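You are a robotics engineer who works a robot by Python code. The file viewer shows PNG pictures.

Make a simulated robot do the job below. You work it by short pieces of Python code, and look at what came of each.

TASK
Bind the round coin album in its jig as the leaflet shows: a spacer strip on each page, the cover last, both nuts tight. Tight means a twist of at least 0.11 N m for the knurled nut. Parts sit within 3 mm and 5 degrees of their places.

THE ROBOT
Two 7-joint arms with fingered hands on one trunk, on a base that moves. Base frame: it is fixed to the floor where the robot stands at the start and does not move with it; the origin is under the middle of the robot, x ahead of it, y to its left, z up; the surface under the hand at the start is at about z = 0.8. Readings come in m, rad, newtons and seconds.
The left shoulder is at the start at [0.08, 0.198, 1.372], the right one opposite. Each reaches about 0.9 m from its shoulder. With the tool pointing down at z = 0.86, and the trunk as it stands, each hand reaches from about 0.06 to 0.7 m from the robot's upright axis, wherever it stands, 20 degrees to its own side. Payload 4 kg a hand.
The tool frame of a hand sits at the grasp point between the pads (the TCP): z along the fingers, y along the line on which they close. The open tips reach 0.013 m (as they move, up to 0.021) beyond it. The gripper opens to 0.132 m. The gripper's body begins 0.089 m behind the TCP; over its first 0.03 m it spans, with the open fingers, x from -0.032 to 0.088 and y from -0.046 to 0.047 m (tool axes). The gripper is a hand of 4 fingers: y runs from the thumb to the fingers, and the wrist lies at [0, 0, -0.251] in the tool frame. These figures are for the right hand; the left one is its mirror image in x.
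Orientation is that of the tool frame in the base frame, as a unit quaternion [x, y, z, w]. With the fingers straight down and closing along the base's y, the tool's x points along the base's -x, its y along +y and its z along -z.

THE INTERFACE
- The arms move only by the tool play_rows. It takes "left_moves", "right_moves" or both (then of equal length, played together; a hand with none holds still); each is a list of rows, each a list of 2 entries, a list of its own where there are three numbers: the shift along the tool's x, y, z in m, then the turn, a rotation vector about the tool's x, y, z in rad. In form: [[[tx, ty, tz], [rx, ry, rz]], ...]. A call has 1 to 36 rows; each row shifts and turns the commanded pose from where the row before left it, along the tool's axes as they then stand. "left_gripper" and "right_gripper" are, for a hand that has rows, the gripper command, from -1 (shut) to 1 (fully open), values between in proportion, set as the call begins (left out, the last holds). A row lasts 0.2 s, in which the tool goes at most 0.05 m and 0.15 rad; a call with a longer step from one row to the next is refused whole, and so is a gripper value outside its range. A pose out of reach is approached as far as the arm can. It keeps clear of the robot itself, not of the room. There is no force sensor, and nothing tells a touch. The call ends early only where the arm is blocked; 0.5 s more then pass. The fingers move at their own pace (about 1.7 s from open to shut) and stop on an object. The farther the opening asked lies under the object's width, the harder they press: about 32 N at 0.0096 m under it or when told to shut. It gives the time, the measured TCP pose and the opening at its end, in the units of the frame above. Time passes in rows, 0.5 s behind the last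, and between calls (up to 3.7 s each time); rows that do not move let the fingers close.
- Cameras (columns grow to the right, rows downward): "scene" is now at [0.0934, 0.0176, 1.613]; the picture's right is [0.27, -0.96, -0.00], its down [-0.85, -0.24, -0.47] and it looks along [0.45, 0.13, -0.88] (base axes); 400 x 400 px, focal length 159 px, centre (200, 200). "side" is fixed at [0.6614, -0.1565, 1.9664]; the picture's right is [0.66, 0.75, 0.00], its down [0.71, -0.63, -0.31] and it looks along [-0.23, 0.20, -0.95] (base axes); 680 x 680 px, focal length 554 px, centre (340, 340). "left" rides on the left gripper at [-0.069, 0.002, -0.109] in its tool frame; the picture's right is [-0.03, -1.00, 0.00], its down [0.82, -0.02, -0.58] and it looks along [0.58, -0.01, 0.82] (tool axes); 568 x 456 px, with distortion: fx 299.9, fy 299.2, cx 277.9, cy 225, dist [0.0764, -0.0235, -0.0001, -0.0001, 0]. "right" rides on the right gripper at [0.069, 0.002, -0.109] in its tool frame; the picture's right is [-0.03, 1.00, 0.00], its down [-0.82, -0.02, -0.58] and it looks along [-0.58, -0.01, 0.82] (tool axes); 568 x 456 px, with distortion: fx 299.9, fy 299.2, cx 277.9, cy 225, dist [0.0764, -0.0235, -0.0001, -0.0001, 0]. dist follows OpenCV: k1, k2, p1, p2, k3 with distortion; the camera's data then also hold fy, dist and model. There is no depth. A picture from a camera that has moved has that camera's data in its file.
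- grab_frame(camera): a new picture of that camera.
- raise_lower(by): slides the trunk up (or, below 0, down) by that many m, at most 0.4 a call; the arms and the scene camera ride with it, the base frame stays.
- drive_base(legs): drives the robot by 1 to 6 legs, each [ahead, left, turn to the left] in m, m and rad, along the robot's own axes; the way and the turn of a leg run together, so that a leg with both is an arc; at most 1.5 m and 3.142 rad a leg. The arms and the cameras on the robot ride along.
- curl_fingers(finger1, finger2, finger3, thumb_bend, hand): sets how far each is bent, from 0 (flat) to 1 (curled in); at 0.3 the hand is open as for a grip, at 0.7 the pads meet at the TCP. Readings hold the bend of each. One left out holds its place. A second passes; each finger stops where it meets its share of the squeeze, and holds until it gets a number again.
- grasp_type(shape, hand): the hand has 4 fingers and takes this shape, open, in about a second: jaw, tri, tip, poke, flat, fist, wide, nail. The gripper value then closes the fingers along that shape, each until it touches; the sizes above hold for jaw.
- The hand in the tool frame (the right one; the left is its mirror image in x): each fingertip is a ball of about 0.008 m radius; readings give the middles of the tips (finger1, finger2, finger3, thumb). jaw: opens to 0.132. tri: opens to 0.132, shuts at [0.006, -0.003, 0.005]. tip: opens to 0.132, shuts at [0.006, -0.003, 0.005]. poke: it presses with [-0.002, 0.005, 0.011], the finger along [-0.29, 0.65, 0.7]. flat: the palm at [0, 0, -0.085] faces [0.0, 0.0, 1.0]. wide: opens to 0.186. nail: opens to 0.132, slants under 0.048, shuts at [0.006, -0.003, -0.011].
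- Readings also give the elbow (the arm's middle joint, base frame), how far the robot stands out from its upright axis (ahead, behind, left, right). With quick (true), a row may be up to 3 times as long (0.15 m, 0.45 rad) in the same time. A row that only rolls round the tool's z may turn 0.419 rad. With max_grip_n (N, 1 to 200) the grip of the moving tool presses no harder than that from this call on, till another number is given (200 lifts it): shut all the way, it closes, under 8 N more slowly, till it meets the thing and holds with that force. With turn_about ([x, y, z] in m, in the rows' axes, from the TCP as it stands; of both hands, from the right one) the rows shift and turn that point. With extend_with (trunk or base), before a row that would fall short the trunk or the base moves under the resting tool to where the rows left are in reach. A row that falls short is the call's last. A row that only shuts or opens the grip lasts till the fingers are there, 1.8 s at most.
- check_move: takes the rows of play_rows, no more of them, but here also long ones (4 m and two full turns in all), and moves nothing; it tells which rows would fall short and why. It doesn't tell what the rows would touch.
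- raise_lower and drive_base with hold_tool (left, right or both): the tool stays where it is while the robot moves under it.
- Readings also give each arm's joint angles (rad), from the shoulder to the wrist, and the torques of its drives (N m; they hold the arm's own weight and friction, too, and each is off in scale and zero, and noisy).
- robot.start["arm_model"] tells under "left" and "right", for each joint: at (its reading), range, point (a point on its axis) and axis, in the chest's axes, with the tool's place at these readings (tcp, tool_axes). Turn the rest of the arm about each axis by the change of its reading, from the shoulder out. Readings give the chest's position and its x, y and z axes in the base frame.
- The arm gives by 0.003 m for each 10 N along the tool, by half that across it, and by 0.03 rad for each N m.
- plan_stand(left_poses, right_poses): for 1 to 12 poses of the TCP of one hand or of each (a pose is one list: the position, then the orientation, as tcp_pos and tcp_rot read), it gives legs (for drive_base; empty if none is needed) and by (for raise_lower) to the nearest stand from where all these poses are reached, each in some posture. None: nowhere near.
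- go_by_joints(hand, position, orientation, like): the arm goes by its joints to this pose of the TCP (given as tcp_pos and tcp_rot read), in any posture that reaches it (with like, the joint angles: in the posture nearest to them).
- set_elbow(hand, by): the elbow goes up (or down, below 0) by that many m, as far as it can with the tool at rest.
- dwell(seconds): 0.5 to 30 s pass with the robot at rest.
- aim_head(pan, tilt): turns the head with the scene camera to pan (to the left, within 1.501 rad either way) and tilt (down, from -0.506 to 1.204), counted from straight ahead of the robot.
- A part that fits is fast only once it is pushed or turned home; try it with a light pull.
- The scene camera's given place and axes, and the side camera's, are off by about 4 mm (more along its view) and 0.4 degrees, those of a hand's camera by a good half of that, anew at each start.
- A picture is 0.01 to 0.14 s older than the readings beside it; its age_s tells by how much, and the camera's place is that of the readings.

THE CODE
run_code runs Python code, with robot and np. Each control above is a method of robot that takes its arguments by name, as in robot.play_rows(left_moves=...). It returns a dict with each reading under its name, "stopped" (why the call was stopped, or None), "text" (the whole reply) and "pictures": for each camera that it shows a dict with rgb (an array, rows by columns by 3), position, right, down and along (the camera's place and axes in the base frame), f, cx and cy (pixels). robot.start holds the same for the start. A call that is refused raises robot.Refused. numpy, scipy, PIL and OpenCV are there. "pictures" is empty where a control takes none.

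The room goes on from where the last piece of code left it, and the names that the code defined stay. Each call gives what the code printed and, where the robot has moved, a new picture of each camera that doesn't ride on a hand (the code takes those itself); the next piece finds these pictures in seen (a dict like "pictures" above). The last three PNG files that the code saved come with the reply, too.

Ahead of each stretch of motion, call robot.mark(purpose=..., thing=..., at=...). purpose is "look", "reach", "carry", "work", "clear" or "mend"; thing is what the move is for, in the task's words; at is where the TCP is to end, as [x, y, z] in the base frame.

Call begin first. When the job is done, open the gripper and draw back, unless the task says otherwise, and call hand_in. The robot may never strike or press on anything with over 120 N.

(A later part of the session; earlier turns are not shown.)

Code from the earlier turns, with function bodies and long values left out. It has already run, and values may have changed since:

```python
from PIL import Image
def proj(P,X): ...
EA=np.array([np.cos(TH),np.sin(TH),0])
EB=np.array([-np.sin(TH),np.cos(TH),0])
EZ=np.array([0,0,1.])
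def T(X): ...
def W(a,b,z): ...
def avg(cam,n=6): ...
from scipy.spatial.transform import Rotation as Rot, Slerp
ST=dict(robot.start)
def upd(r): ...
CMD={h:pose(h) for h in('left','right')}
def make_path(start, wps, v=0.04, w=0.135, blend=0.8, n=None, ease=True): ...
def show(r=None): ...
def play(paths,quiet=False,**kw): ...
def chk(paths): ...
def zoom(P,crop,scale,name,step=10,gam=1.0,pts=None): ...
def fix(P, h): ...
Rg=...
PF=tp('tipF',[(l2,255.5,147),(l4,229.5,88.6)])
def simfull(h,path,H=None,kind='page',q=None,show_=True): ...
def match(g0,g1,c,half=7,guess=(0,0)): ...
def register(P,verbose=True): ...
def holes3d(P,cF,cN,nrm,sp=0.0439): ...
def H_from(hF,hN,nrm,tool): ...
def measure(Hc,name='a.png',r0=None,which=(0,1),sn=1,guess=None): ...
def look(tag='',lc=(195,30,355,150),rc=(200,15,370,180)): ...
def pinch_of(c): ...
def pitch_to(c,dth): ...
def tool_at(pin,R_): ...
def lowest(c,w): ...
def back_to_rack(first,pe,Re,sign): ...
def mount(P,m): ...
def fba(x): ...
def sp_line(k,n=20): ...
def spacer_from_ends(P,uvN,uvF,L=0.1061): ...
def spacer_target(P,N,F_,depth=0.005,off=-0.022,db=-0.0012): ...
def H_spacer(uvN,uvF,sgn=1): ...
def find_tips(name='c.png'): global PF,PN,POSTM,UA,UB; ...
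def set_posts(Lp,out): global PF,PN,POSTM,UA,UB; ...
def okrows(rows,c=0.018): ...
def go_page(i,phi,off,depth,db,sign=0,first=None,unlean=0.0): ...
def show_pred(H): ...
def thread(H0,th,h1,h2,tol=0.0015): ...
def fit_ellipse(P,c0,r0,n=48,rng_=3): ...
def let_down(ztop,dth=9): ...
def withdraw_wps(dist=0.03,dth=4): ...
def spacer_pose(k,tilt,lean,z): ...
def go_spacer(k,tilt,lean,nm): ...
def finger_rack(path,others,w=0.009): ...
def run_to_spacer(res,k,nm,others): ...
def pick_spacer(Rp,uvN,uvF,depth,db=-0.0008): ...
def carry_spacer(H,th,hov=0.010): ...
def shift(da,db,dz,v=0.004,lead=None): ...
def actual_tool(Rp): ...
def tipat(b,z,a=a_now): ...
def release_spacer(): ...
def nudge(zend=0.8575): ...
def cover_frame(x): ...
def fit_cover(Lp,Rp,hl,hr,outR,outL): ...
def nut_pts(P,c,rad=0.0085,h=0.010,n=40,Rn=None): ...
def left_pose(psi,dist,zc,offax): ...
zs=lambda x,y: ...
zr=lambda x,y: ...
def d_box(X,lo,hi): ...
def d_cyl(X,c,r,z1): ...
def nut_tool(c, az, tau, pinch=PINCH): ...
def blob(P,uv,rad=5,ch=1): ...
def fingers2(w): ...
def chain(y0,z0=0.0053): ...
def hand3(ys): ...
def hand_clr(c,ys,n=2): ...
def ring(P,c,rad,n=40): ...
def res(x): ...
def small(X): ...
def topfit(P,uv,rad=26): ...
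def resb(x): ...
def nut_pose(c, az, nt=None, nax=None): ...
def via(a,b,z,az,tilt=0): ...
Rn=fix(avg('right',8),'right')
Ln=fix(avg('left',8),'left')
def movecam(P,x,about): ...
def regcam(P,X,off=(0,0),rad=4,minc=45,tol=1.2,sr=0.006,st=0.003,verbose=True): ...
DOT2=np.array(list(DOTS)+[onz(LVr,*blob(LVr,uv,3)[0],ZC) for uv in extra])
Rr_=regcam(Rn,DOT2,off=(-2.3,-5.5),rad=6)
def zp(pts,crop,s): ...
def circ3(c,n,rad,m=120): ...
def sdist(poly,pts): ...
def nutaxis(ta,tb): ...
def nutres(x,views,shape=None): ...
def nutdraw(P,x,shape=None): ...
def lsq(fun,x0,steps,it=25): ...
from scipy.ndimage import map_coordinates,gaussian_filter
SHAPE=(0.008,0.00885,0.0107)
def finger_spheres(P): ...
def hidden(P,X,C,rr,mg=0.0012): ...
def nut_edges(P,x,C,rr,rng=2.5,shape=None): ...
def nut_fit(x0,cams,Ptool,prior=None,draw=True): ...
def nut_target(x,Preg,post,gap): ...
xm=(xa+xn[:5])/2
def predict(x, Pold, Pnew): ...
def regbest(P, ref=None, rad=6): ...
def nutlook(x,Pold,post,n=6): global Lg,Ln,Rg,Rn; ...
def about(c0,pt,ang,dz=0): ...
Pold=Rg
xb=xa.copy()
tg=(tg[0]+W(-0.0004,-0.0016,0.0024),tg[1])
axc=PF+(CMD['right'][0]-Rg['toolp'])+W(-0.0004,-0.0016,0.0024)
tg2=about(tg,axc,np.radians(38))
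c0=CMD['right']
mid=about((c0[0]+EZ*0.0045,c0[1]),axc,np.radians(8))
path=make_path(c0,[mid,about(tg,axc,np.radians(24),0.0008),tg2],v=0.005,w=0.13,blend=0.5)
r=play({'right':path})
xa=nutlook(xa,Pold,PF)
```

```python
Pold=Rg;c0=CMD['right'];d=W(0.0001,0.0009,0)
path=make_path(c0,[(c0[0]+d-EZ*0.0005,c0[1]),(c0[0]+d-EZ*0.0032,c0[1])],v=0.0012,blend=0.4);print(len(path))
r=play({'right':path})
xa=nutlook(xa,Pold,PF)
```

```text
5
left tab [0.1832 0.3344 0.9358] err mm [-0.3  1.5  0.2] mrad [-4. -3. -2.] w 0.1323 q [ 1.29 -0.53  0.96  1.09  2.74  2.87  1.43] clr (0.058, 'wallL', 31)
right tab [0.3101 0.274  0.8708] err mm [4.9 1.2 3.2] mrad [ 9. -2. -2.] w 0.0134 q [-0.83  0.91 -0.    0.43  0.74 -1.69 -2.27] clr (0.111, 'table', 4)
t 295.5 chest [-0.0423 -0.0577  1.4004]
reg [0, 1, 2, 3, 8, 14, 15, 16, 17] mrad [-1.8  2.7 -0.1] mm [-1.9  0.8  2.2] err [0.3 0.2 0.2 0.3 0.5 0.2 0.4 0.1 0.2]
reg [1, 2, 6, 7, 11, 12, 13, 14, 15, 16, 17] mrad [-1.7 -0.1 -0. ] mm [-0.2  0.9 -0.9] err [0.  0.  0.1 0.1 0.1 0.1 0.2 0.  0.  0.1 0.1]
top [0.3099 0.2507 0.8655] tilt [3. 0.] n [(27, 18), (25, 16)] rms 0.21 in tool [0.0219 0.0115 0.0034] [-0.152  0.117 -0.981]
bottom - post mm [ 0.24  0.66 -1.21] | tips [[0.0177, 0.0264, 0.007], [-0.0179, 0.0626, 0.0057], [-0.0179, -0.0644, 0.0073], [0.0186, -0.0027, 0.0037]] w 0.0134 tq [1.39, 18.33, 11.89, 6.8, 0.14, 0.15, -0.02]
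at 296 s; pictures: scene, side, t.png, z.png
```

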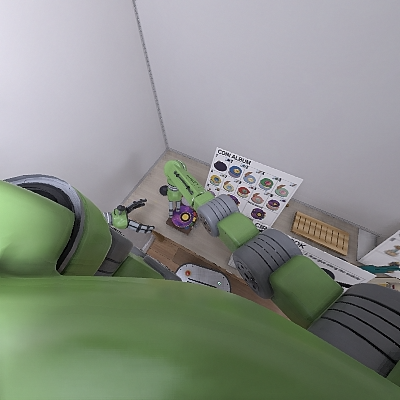

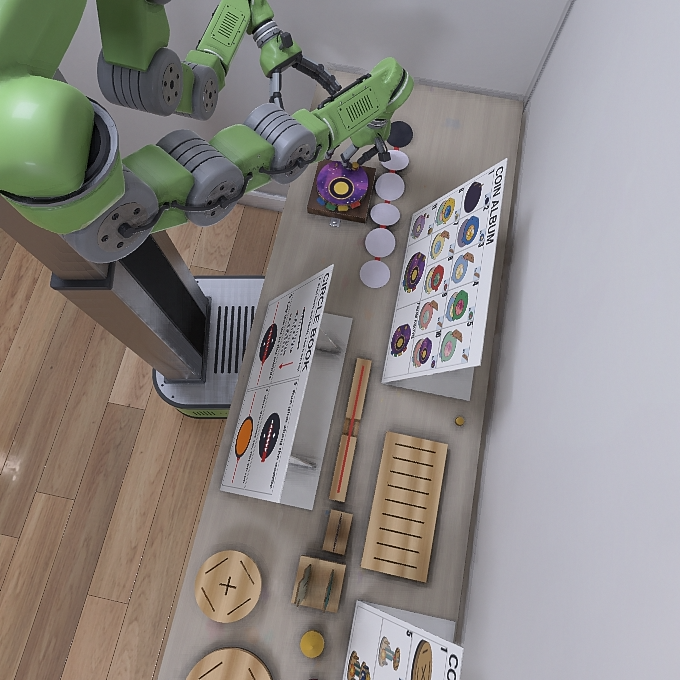

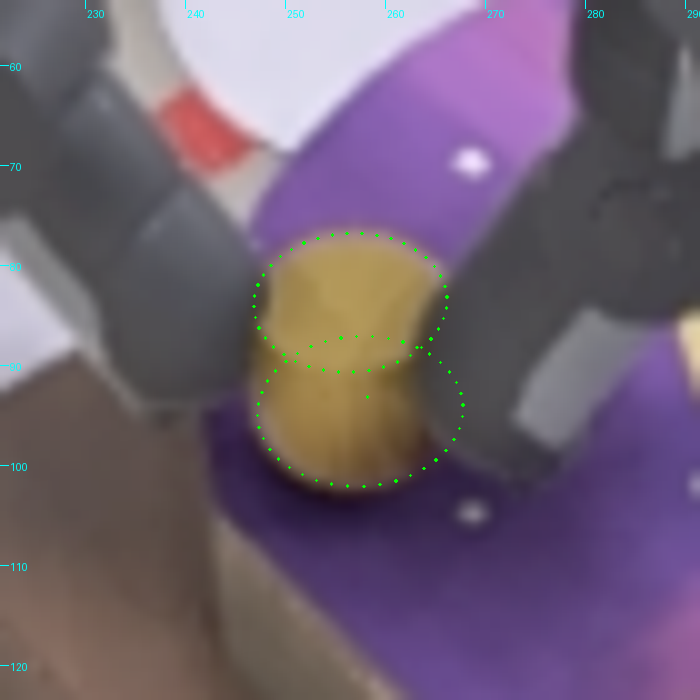

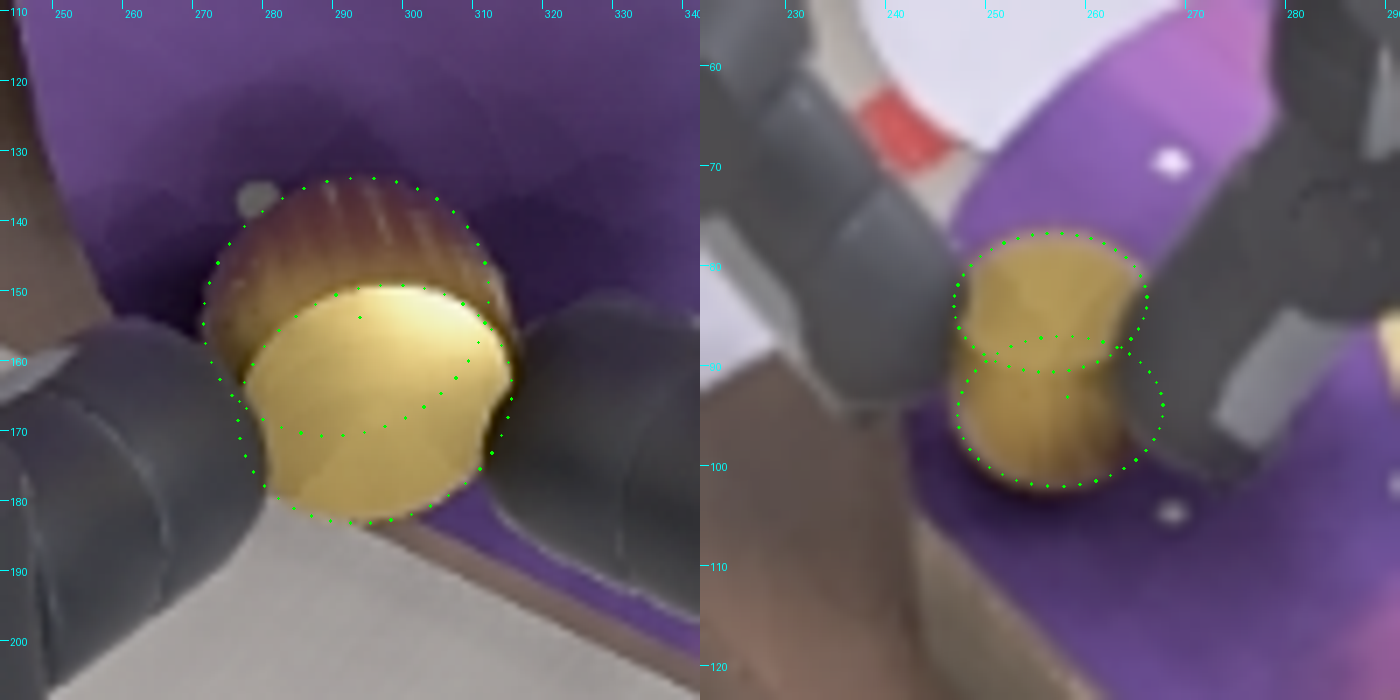

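```python
Pold=Rg;c0=CMD['right'];d=W(-0.0003,-0.0006,0)
path=make_path(c0,[(c0[0]+d-EZ*0.003,c0[1])],v=0.0012,blend=0.4);print(len(path))
r=play({'right':path})
xa=nutlook(xa,Pold,PF)
```

```text
4
left tab [0.1832 0.3345 0.9357] err mm [-0.2  1.5  0.1] mrad [-1. -3. -2.] w 0.1323 q [ 1.29 -0.53  0.96  1.09  2.74  2.87  1.43] clr (0.058, 'wallL', 31)
right tab [0.3085 0.2739 0.8658] err mm [3.6 1.6 1.2] mrad [ 9. -2. -2.] w 0.0134 q [-0.83  0.91 -0.01  0.42  0.74 -1.68 -2.28] clr (0.108, 'table', 4)
t 296.5 chest [-0.0422 -0.0574  1.4004]
reg [1, 2, 3, 14, 15, 16, 17] mrad [-3.4 -0.6  1. ] mm [-2.5  1.   0.6] err [0.2 0.1 0.4 0.  0.4 0.1 0.2]
reg [1, 2, 6, 11, 12, 13, 15, 16, 17] mrad [0.1 0.7 2.9] mm [-0.4  1.1 -0.7] err [0.1 0.2 0.1 0.5 0.3 0.3 0.2 0.2 0.2]
top [0.3091 0.25   0.8626] tilt [ 0.  -0.3] n [(27, 15), (27, 16)] rms 0.19 in tool [0.0221 0.0115 0.0031] [-0.173  0.162 -0.972]
bottom - post mm [ 0.    0.07 -4.09] | tips [[0.0177, 0.0264, 0.007], [-0.0179, 0.0626, 0.0057], [-0.0179, -0.0644, 0.0073], [0.0186, -0.0027, 0.0037]] w 0.0134 tq [0.92, 17.84, 11.83, 6.57, 0.26, -0.08, -0.04]
at 297 s; pictures: scene, side, t.png, z.png
```

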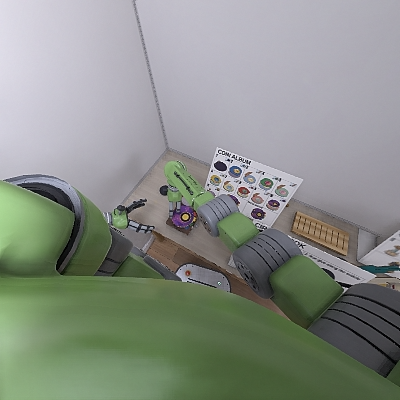

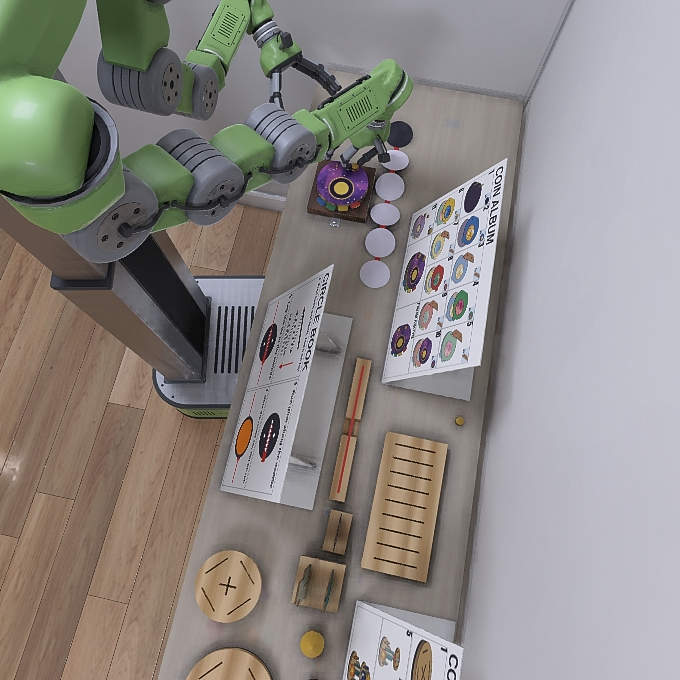

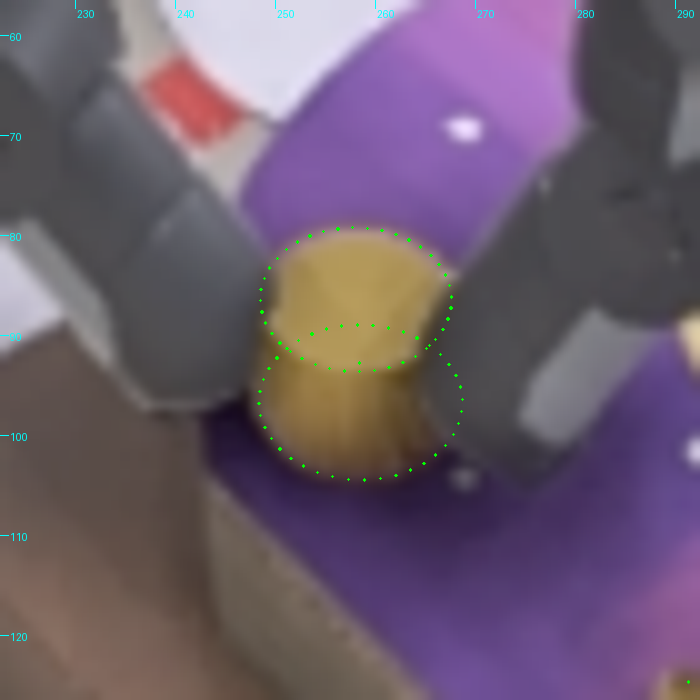

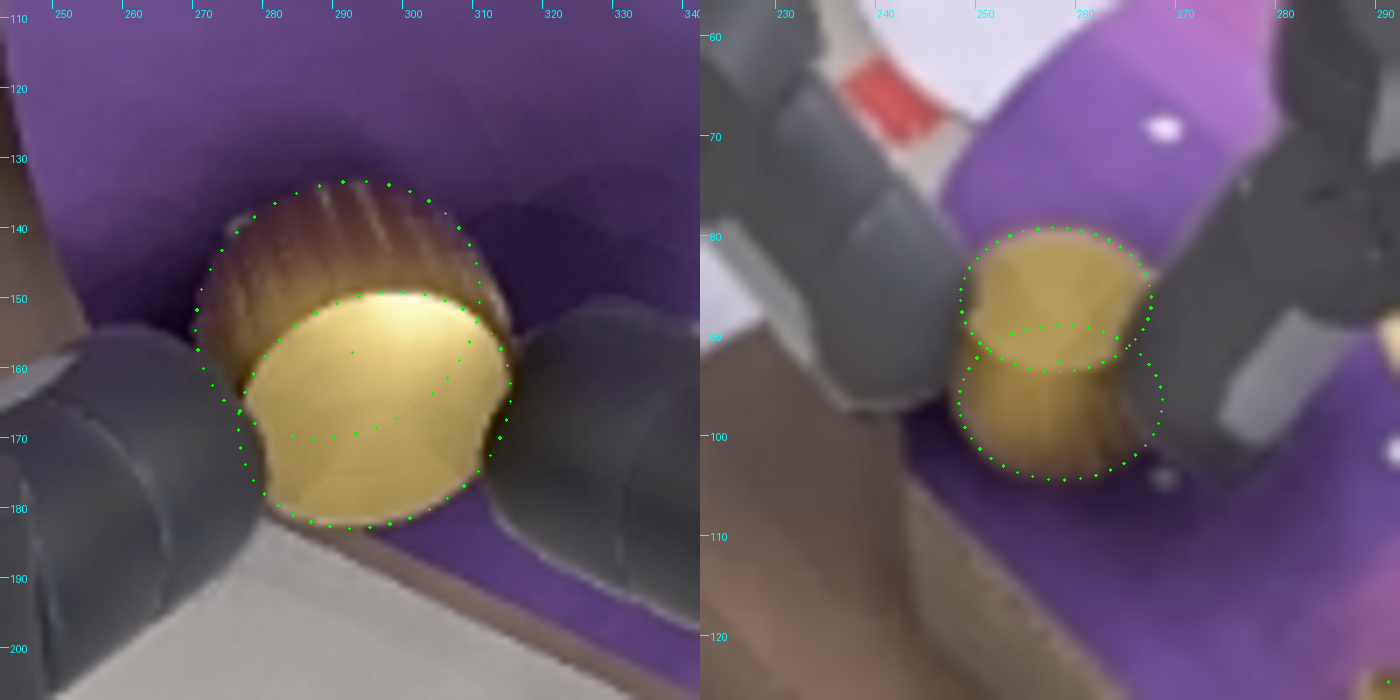

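```python
def turn_path(c0,axc,ang,dz,d=np.zeros(3),step=0.135,dz0=0.0):
    n=int(np.ceil(abs(ang)/step))+1;w=np.ones(n);w[0]=w[-1]=0.5;s=np.cumsum(w)/w.sum()
    out=[]
    for i,t in enumerate(s):
        p,R_=about(c0,axc,ang*t,dz*t+dz0*min(1,(i+1)/2));out.append((p+d*t,R_))
    return out
Pold=Rg;c0=CMD['right'];axc=c0[0]+c0[1]@((xa[:3]-Rg['toolp'])@Rg['toolR']);print(T(axc))
path=turn_path(c0,axc,np.radians(100),-0.0011,dz0=-0.0005)
rows=simfull('right',path,None,show_=4);r=chk({'right':path});assert r['text'].startswith('every')
ft=np.array(ST['right_fingertips'])
for cc in path[::3]+[path[-1]]: print(np.round(T(cc[0]+cc[1]@ft[2]),3),np.round(T(cc[0]+cc[1]@ft[1]),3))
```

```text
[0.3078 0.2479 0.8595]
0 [0.307 0.272 0.864] (0.105, 'table', 4) part 9 0 col 0.137 e 0.000 dq 0.06 [-0.83  0.89 -0.    0.43  0.75 -1.67 -2.22]
4 [0.319 0.27  0.864] (0.101, 'alb', 16) part 9 0 col 0.115 e 0.000 dq 0.13 [-0.81  0.6   0.24  0.63  0.76 -1.69 -1.68]
8 [0.329 0.261 0.863] (0.085, 'alb', 16) part 9 0 col 0.095 e 0.000 dq 0.14 [-0.81  0.39  0.38  0.77  0.67 -1.65 -1.14]
12 [0.332 0.248 0.863] (0.083, 'alb', 8) part 9 0 col 0.082 e 0.000 dq 0.15 [-0.85  0.26  0.48  0.86  0.54 -1.61 -0.57]
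13 [0.332 0.246 0.863] (0.086, 'alb', 8) part 9 0 col 0.081 e 0.000 dq 0.08 [-0.86  0.24  0.49  0.86  0.52 -1.61 -0.49]
rows 14 min clr (0.079, 'alb', 8) part 9 col 0.081 e 0.0002 dq 0.15
every row is in reach
right fingertips at the last pose, as now bent (base frame): [[0.089, 0.396, 0.86], [0.073, 0.443, 0.874], [0.185, 0.388, 0.852], [0.114, 0.382, 0.859]]
[0.349 0.323 0.85 ] [0.244 0.254 0.872]
[0.375 0.301 0.849] [0.252 0.278 0.872]
[0.39  0.27  0.849] [0.268 0.298 0.872]
[0.392 0.236 0.849] [0.291 0.309 0.871]
[0.381 0.204 0.848] [0.316 0.311 0.871]
[0.378 0.199 0.848] [0.32  0.31  0.871]
at 297 s; pictures: scene, side
```

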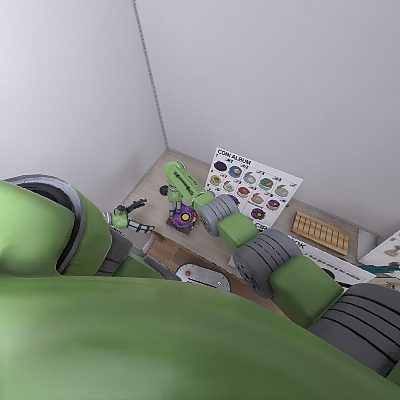

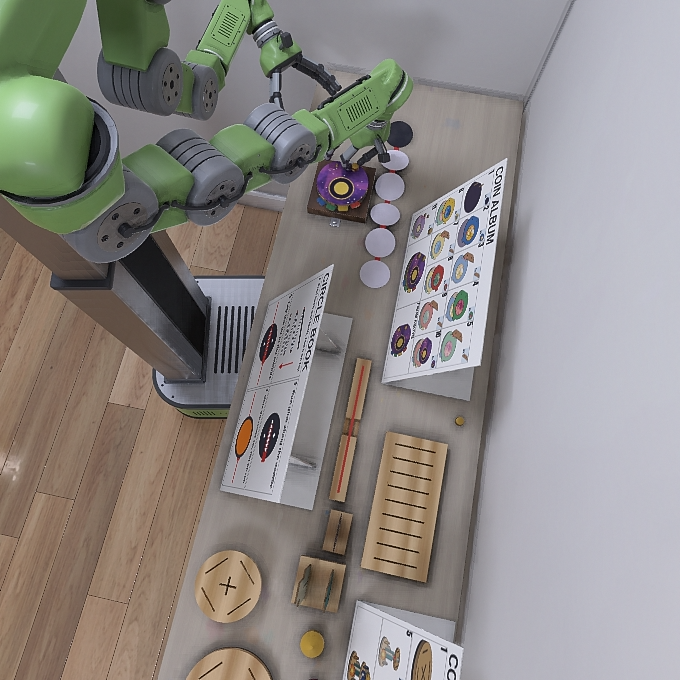

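```python
path=turn_path(c0,axc,np.radians(100),-0.0013,d=W(0.0006,0.0008,0),dz0=-0.0005)
robot.mark(purpose='work',thing='knurled nut',at=[float(x) for x in path[-1][0]])
r=play({'right':path})
xa=nutlook(xa,Pold,PF)
Image.fromarray(Rn['rgb']).resize((1136,912),Image.LANCZOS).save('r.png')
zoom(Ln,(150,0,420,230),4,'l.png',step=20,gam=0.7,pts=np.vstack([proj(Ln,DOT2)]))
```

```text
left tab [0.1834 0.3343 0.9357] err mm [-0.1  1.4  0.1] mrad [-1. -3. -2.] w 0.1323 q [ 1.29 -0.55  1.01  1.07  2.73  2.88  1.42] clr (0.058, 'wallL', 31)
right tab [0.3371 0.2482 0.8664] err mm [4.2 0.9 3.6] mrad [-1. -6.  7.] w 0.012 q [-0.86  0.26  0.45  0.92  0.53 -1.65 -0.47] clr (0.086, 'alb', 8)
t 299.7 chest [-0.0427 -0.0582  1.3965]
reg [0, 1, 2, 6, 7, 9, 10, 12] mrad [ 5.3  0.5 16. ] mm [-0.6  2.2  1.7] err [0.4 0.2 0.  0.2 0.3 0.6 0.8 0.5]
reg [0, 2, 3, 4, 5, 6, 7, 9, 10, 11, 12, 14, 15, 16, 17] mrad [ 0.7  1.  16. ] mm [ 0.9  1.4 -0.7] err [0.2 0.1 0.2 0.2 0.1 0.  0.  0.1 0.2 0.3 0.3 0.1 0.1 0.  0.1]
top [0.3089 0.25   0.8623] tilt [-0.6 -0.8] n [(22, 11), (14, 11)] rms 0.30 in tool [0.0244 0.0111 0.0024] [-0.17   0.162 -0.972]
bottom - post mm [ 0.01  0.16 -4.36] | tips [[0.0181, 0.0252, 0.0071], [-0.0179, 0.0626, 0.0057], [-0.0179, -0.0644, 0.0073], [0.0192, -0.0021, 0.003]] w 0.012 tq [-0.2, 12.2, 11.24, 7.09, 0.43, 0.03, 0.0]
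at 300 s; pictures: scene, side, z.png, r.png, l.png
```

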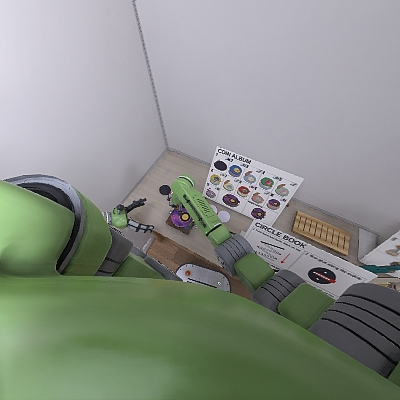

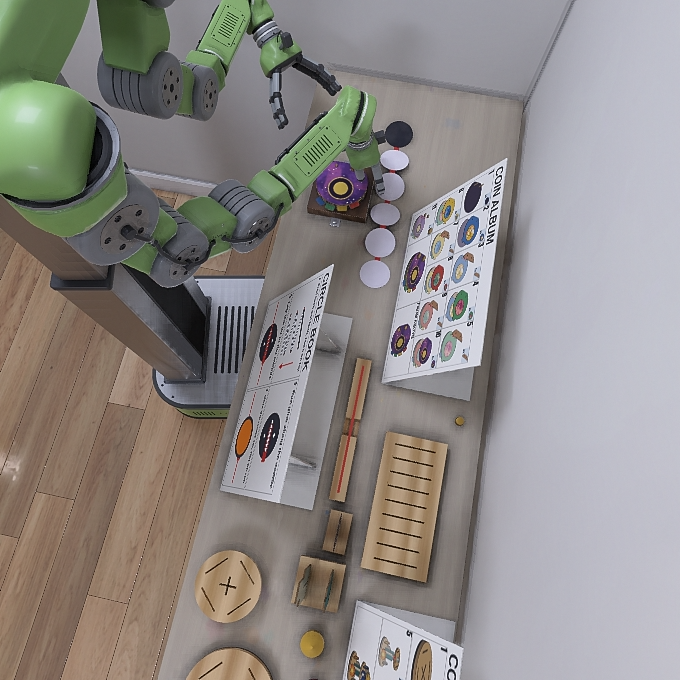

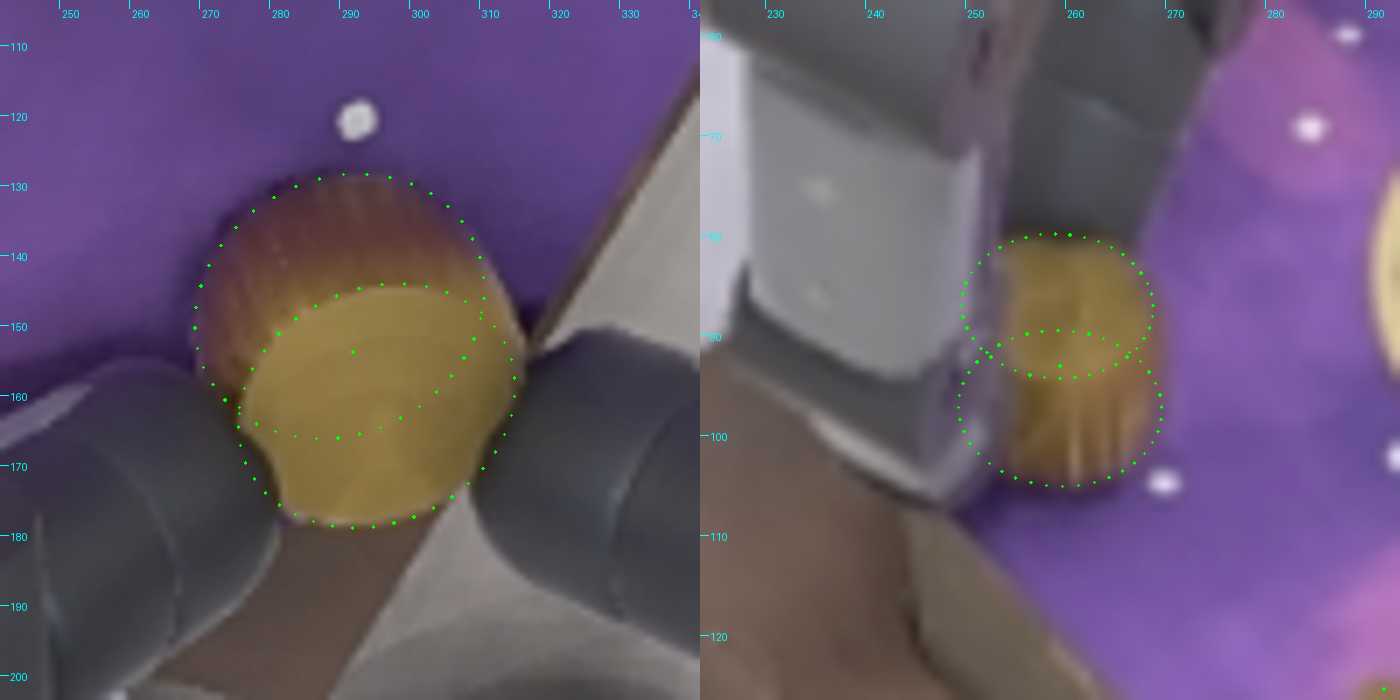

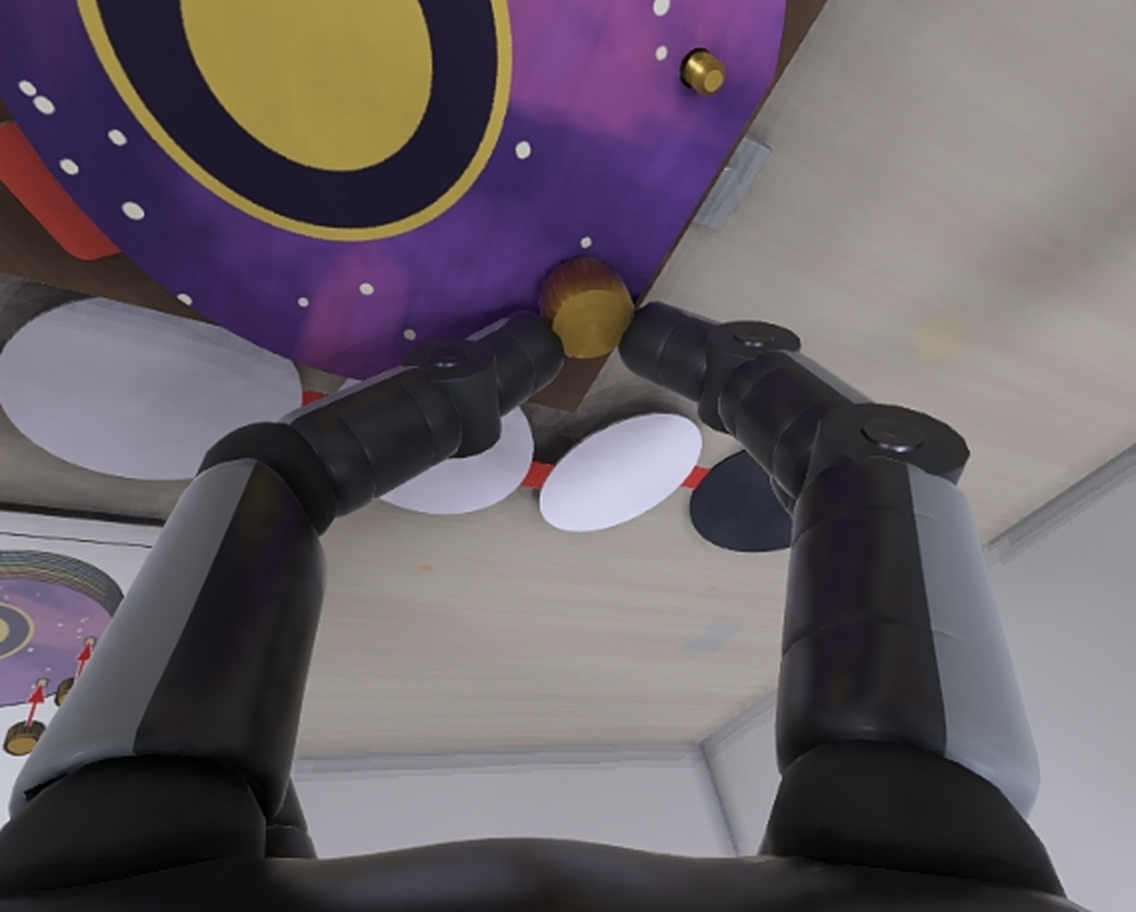

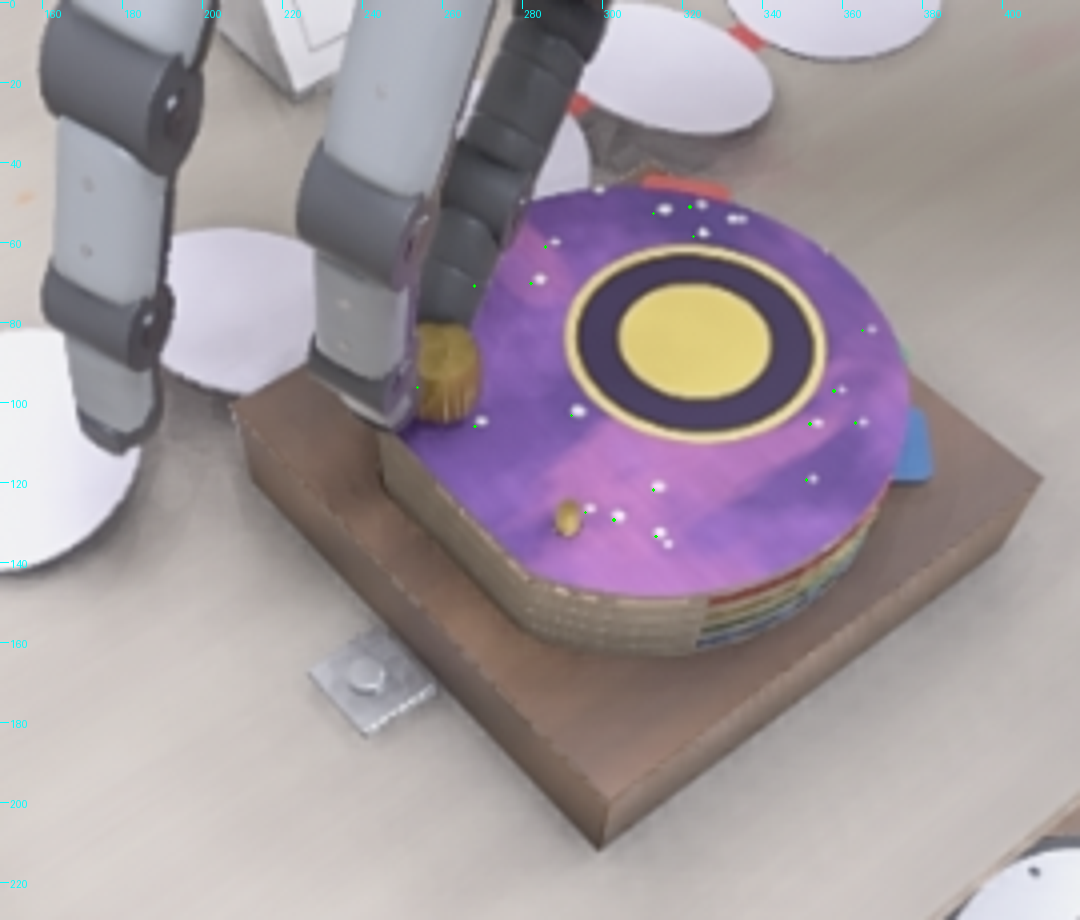

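```python
NTl=(xa[:3]-Rg['toolp'])@Rg['toolR'];nut_read=Rn['toolp']+Rn['toolR']@NTl;print('nut top, reading frame',T(nut_read))
r=upd(robot.curl_fingers(finger1=0.585,thumb_bend=0.595,finger2=0.3,finger3=0.3,hand='right'));show(r)
print(ST['right_bend'],ST['right_fingertips'],ST['right_grip_width'])
Pold=Rg
Rn=fix(avg('right',6),'right');Ln=fix(avg('left',6),'left');Rg=regbest(Rn,rad=6);Lg=regbest(Ln,rad=3)
xa=nut_fit(xa,[Rg,Lg],Rg)
NTl=(xa[:3]-Rg['toolp'])@Rg['toolR'];nut_read=Rn['toolp']+Rn['toolR']@NTl;print('nut top, reading frame',T(nut_read))
```

```text
nut top, reading frame [0.3102 0.2475 0.8604]
left tab [0.1829 0.3342 0.9359] err mm [-0.5  1.3  0.3] mrad [-4. -3. -2.] w 0.1323 q [ 1.29 -0.55  1.01  1.07  2.73  2.88  1.42] clr (0.058, 'wallL', 31)
right tab [0.337  0.2488 0.8677] err mm [4.1 1.5 4.9] mrad [-0. -7.  4.] w 0.036 q [-0.86  0.26  0.45  0.91  0.53 -1.65 -0.47] clr (0.086, 'alb', 8)
t 300.9 chest [-0.043  -0.0583  1.3958]
[0.58, 0.32, 0.32, 0.6] [[0.0179, 0.0277, 0.0062], [-0.018, 0.07, 0.0056], [-0.018, -0.0707, 0.0057], [0.0191, -0.0226, 0.0044]] 0.036
reg [0, 7, 9, 10, 11] mrad [  0.5 -10.4  18.2] mm [-0.6  1.   1.7] err [0.3 0.4 0.4 0.2 0.2]
reg [0, 1, 2, 3, 4, 5, 6, 7, 9, 10, 11, 12, 13, 15, 17] mrad [  9.  -50.5   8.7] mm [ 1.1  1.4 -2.3] err [0.2 0.3 0.1 0.2 0.3 0.2 0.2 0.1 0.1 0.3 0.5 0.3 0.4 0.2 0.1]
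top [0.309  0.2507 0.8604] tilt [-1.3  0.9] n [(37, 14), (29, 15)] rms 0.33 in tool [0.025  0.0115 0.0055] [-0.176  0.176 -0.969]
nut top, reading frame [0.3105 0.2493 0.8588]
at 301 s; pictures: scene, side, t.png, z.png
```

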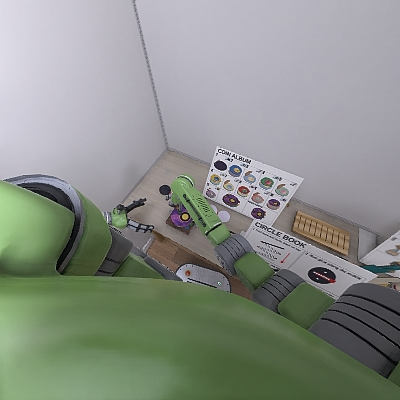

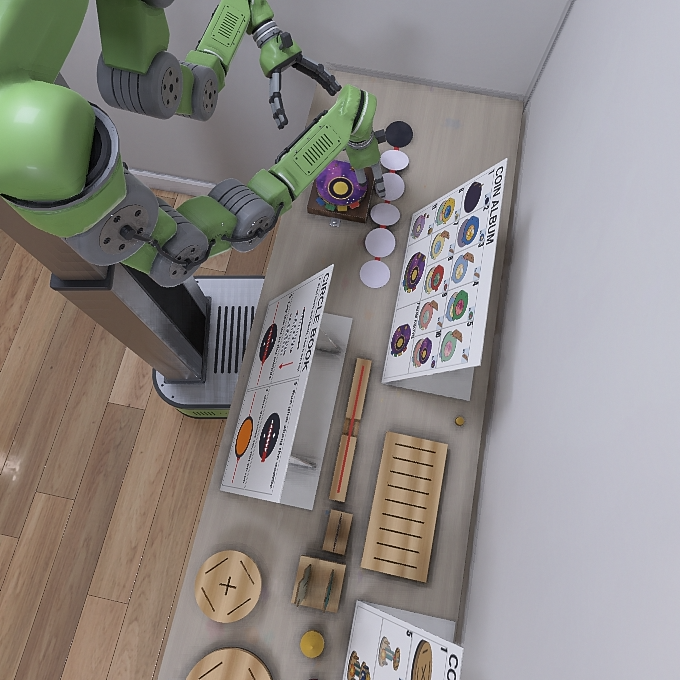

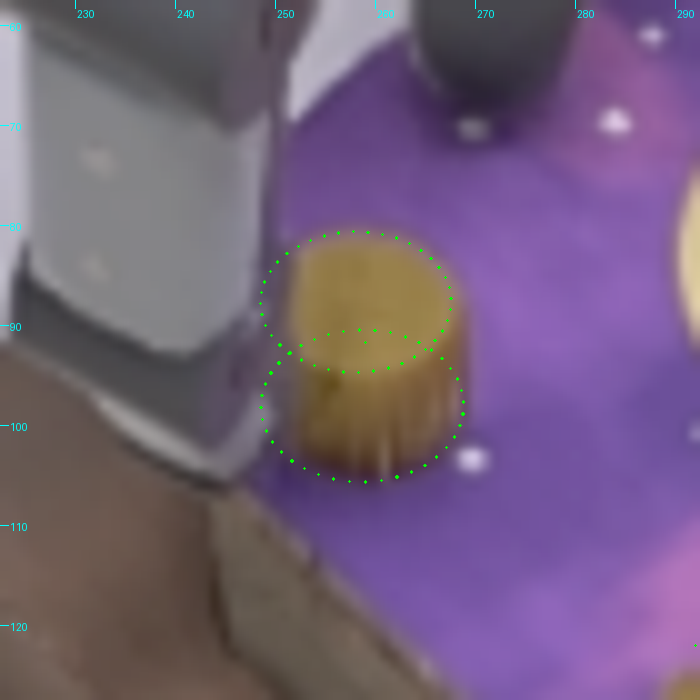

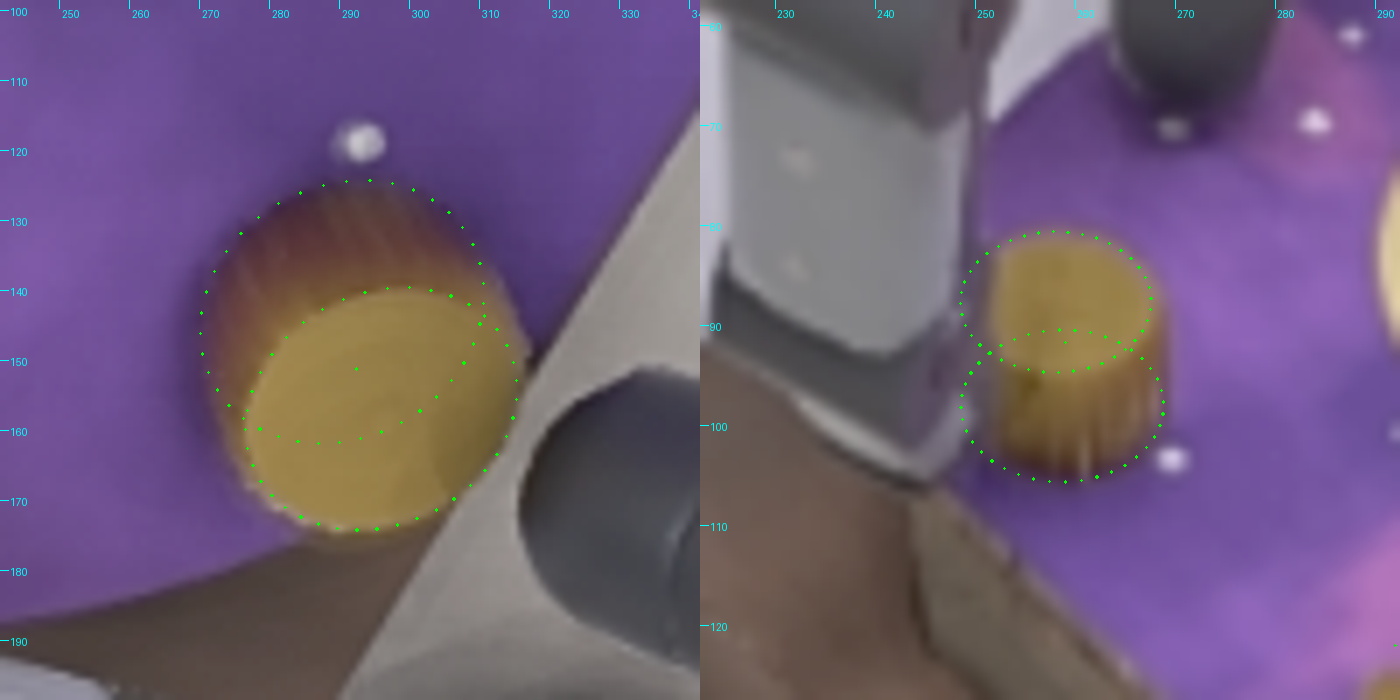

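```python
PINC=np.array([0.0183,0.0,0.0053]);TAU=np.radians(6.5)
def spin_pose(c,az,tau=None): return nut_tool(c,np.radians(az),TAU if tau is None else tau,pinch=PINC)
def az_of(R_): return np.degrees(np.arctan2(R_[:,0]@EB,R_[:,0]@EA))%360
c0=CMD['right'];az0=az_of(c0[1]);print(az0)
ERR=W(0.0025,0.0010,0.0028)
ntop=W(0.3102,0.2480,0.8604)         # nut top in the frame of the readings
cpin=ntop-EZ*0.0024-ERR
AZ0=351
wps=[(c0[0]+EZ*0.012,c0[1],0.008)]
for a_ in np.linspace(az0+25,AZ0-12,5): wps.append(spin_pose(cpin+EZ*0.015,a_))
wps+=[spin_pose(cpin+EZ*0.010,AZ0)+(0.01,),spin_pose(cpin+EZ*0.001,AZ0)+(0.005,)]
path=make_path(c0,wps,v=0.03,w=0.14,blend=0.6)
rows=simfull('right',path,None,show_=4);r=chk({'right':path});assert r['text'].startswith('every')
ft=np.array(ST['right_fingertips'])
for cc in path[:8]+path[-4:]: print(np.round(T(cc[0]+ERR+ft@cc[1].T)[:,2]-0.008,4),np.round(np.linalg.norm((cc[0]+ERR+ft@cc[1].T-ntop)[:,:2],axis=1),4))
```

```text
205.49995900237073
0 [0.333 0.247 0.865] (0.086, 'alb', 8) part 9 0 col 0.082 e 0.000 dq 0.01 [-0.86  0.26  0.45  0.91  0.53 -1.65 -0.48]
4 [0.322 0.257 0.877] (0.097, 'alb', 8) part 9 0 col 0.09 e 0.000 dq 0.09 [-0.9   0.39  0.41  0.81  0.54 -1.77 -0.69]
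8 [0.312 0.264 0.878] (0.107, 'alb', 16) part 9 0 col 0.094 e 0.000 dq 0.14 [-0.91  0.45  0.36  0.79  0.58 -1.8  -1.21]
12 [0.303 0.264 0.878] (0.121, 'table', 4) part 9 0 col 0.097 e 0.000 dq 0.13 [-0.9   0.47  0.32  0.81  0.66 -1.84 -1.75]
16 [0.295 0.259 0.878] (0.121, 'table', 4) part 9 0 col 0.101 e 0.000 dq 0.13 [-0.89  0.51  0.28  0.8   0.72 -1.9  -2.27]
20 [0.291 0.251 0.873] (0.116, 'table', 4) part 9 0 col 0.105 e 0.000 dq 0.12 [-0.9   0.56  0.22  0.79  0.74 -1.95 -2.77]
23 [0.29  0.25  0.864] (0.107, 'table', 4) part 9 0 col 0.107 e 0.000 dq 0.01 [-0.9   0.58  0.18  0.77  0.72 -1.91 -2.84]
rows 24 min clr (0.086, 'alb', 8) part 9 col 0.082 e 0.0002 dq 0.14
every row is in reach
right fingertips at the last pose, as now bent (base frame): [[0.113, 0.36, 0.858], [0.102, 0.303, 0.861], [0.034, 0.433, 0.863], [0.086, 0.411, 0.859]]
[0.855  0.869  0.8455 0.8482] [0.0186 0.0713 0.0906 0.0326]
[0.8608 0.8746 0.8516 0.8541] [0.0186 0.0713 0.0904 0.0325]
[0.8643 0.8768 0.8575 0.859 ] [0.0195 0.0719 0.0887 0.0311]
[0.8643 0.8743 0.8619 0.8615] [0.0219 0.0736 0.0854 0.0284]
[0.8642 0.8713 0.8657 0.8638] [0.025  0.0762 0.082  0.0253]
[0.8641 0.8692 0.8682 0.8655] [0.0272 0.0782 0.0797 0.0231]
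[0.8642 0.8688 0.8687 0.8658] [0.0277 0.0785 0.0792 0.0227]
[0.8642 0.8688 0.8687 0.8658] [0.0277 0.0786 0.0792 0.0226]
[0.8596 0.8643 0.8642 0.8612] [0.0277 0.0787 0.0794 0.0226]
[0.8553 0.86   0.8599 0.857 ] [0.0277 0.0788 0.0794 0.0226]
[0.8514 0.8561 0.856  0.8531] [0.0277 0.0788 0.0794 0.0226]
[0.8502 0.8548 0.8547 0.8518] [0.0277 0.0788 0.0794 0.0226]
at 301 s; pictures: scene, side
```

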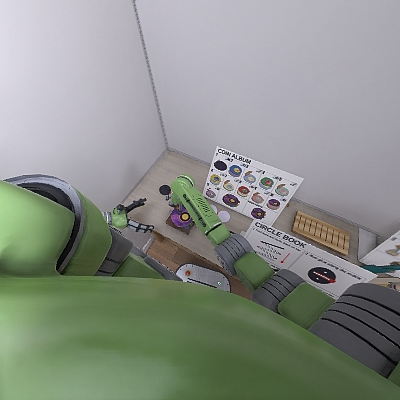

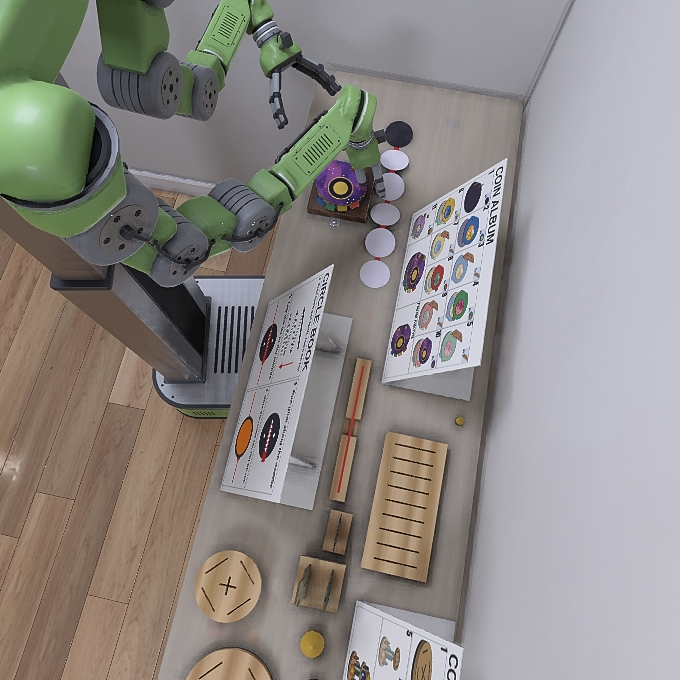

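```python
robot.mark(purpose='reach',thing='knurled nut',at=[float(x) for x in path[-1][0]])
r=play({'right':path})
def nutlook2(x,post,n=6):
    global Rn,Ln,Rg,Lg
    robot.grab_frame(camera='right');robot.grab_frame(camera='left')
    Rn=fix(avg('right',n),'right');Ln=fix(avg('left',n),'left')
    Rg=regbest(Rn,rad=6);Lg=regbest(Ln,rad=3)
    x=nut_fit(x,[Rg,Lg],Rg);ft=np.array(ST['right_fingertips'])
    print('bottom - post mm',np.round(1000*T(x[:3]-nutaxis(*x[3:5])*SHAPE[2]-post),2),'| tips',ST['right_fingertips'],'w',ST['right_grip_width'],'tq',ST['right_joint torques'])
    print('nut top - pinch (table mm)',np.round(1000*T(x[:3]-Rg['toolp']-Rg['toolR']@PINC),2),'az',round(az_of(Rg['toolR']),1))
    return x
xF=np.r_[PF[:2],0.8623,0,0]
xF=nutlook2(xF,PF)
zoom(Ln,(150,0,420,230),4,'l.png',step=20,gam=0.7,pts=np.vstack([proj(Ln,DOT2)]))
```

```text
left tab [0.1832 0.3344 0.9357] err mm [-0.3  1.5  0.1] mrad [-4. -3. -2.] w 0.1323 q [ 1.29 -0.55  1.01  1.07  2.73  2.88  1.42] clr (0.057, 'wallL', 31)
right tab [0.294  0.2506 0.8652] err mm [3.6 0.9 1.7] mrad [9. 4. 0.] w 0.0384 q [-0.89  0.56  0.23  0.76  0.72 -1.91 -2.84] clr (0.109, 'table', 4)
t 306.6 chest [-0.0421 -0.0567  1.3948]
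reg [0, 1, 2, 3, 4, 5, 6, 9, 10, 11, 12, 17] mrad [-5.8 -0.3  7. ] mm [-1.5  1.   2.4] err [0.5 0.5 0.1 0.2 0.8 0.3 0.2 0.5 0.1 0.  0.6 0.2]
reg [1, 2, 3, 4, 5, 6, 7, 10, 11, 12, 14, 15, 17] mrad [ 0.2 -0.4  8.4] mm [ 1.4  0.8 -1. ] err [0.1 0.3 0.1 0.6 0.2 0.  0.1 0.9 0.2 0.3 0.1 0.1 0.2]
top [0.3092 0.2498 0.8623] tilt [-0.4 -0.1] n [(39, 17), (40, 19)] rms 0.22 in tool [ 0.0177 -0.0012  0.0012] [-0.118  0.    -0.993]
bottom - post mm [ 0.25 -0.25 -4.38] | tips [[0.0179, 0.0277, 0.0062], [-0.0174, 0.0737, 0.0061], [-0.0179, -0.0739, 0.005], [0.0174, -0.0264, 0.0057]] w 0.0384 tq [0.89, 15.42, 11.83, 7.13, 0.08, -0.06, -0.01]
nut top - pinch (table mm) [0.02 1.19 4.11] az 351.2
at 307 s; pictures: scene, side, t.png, z.png, l.png
```

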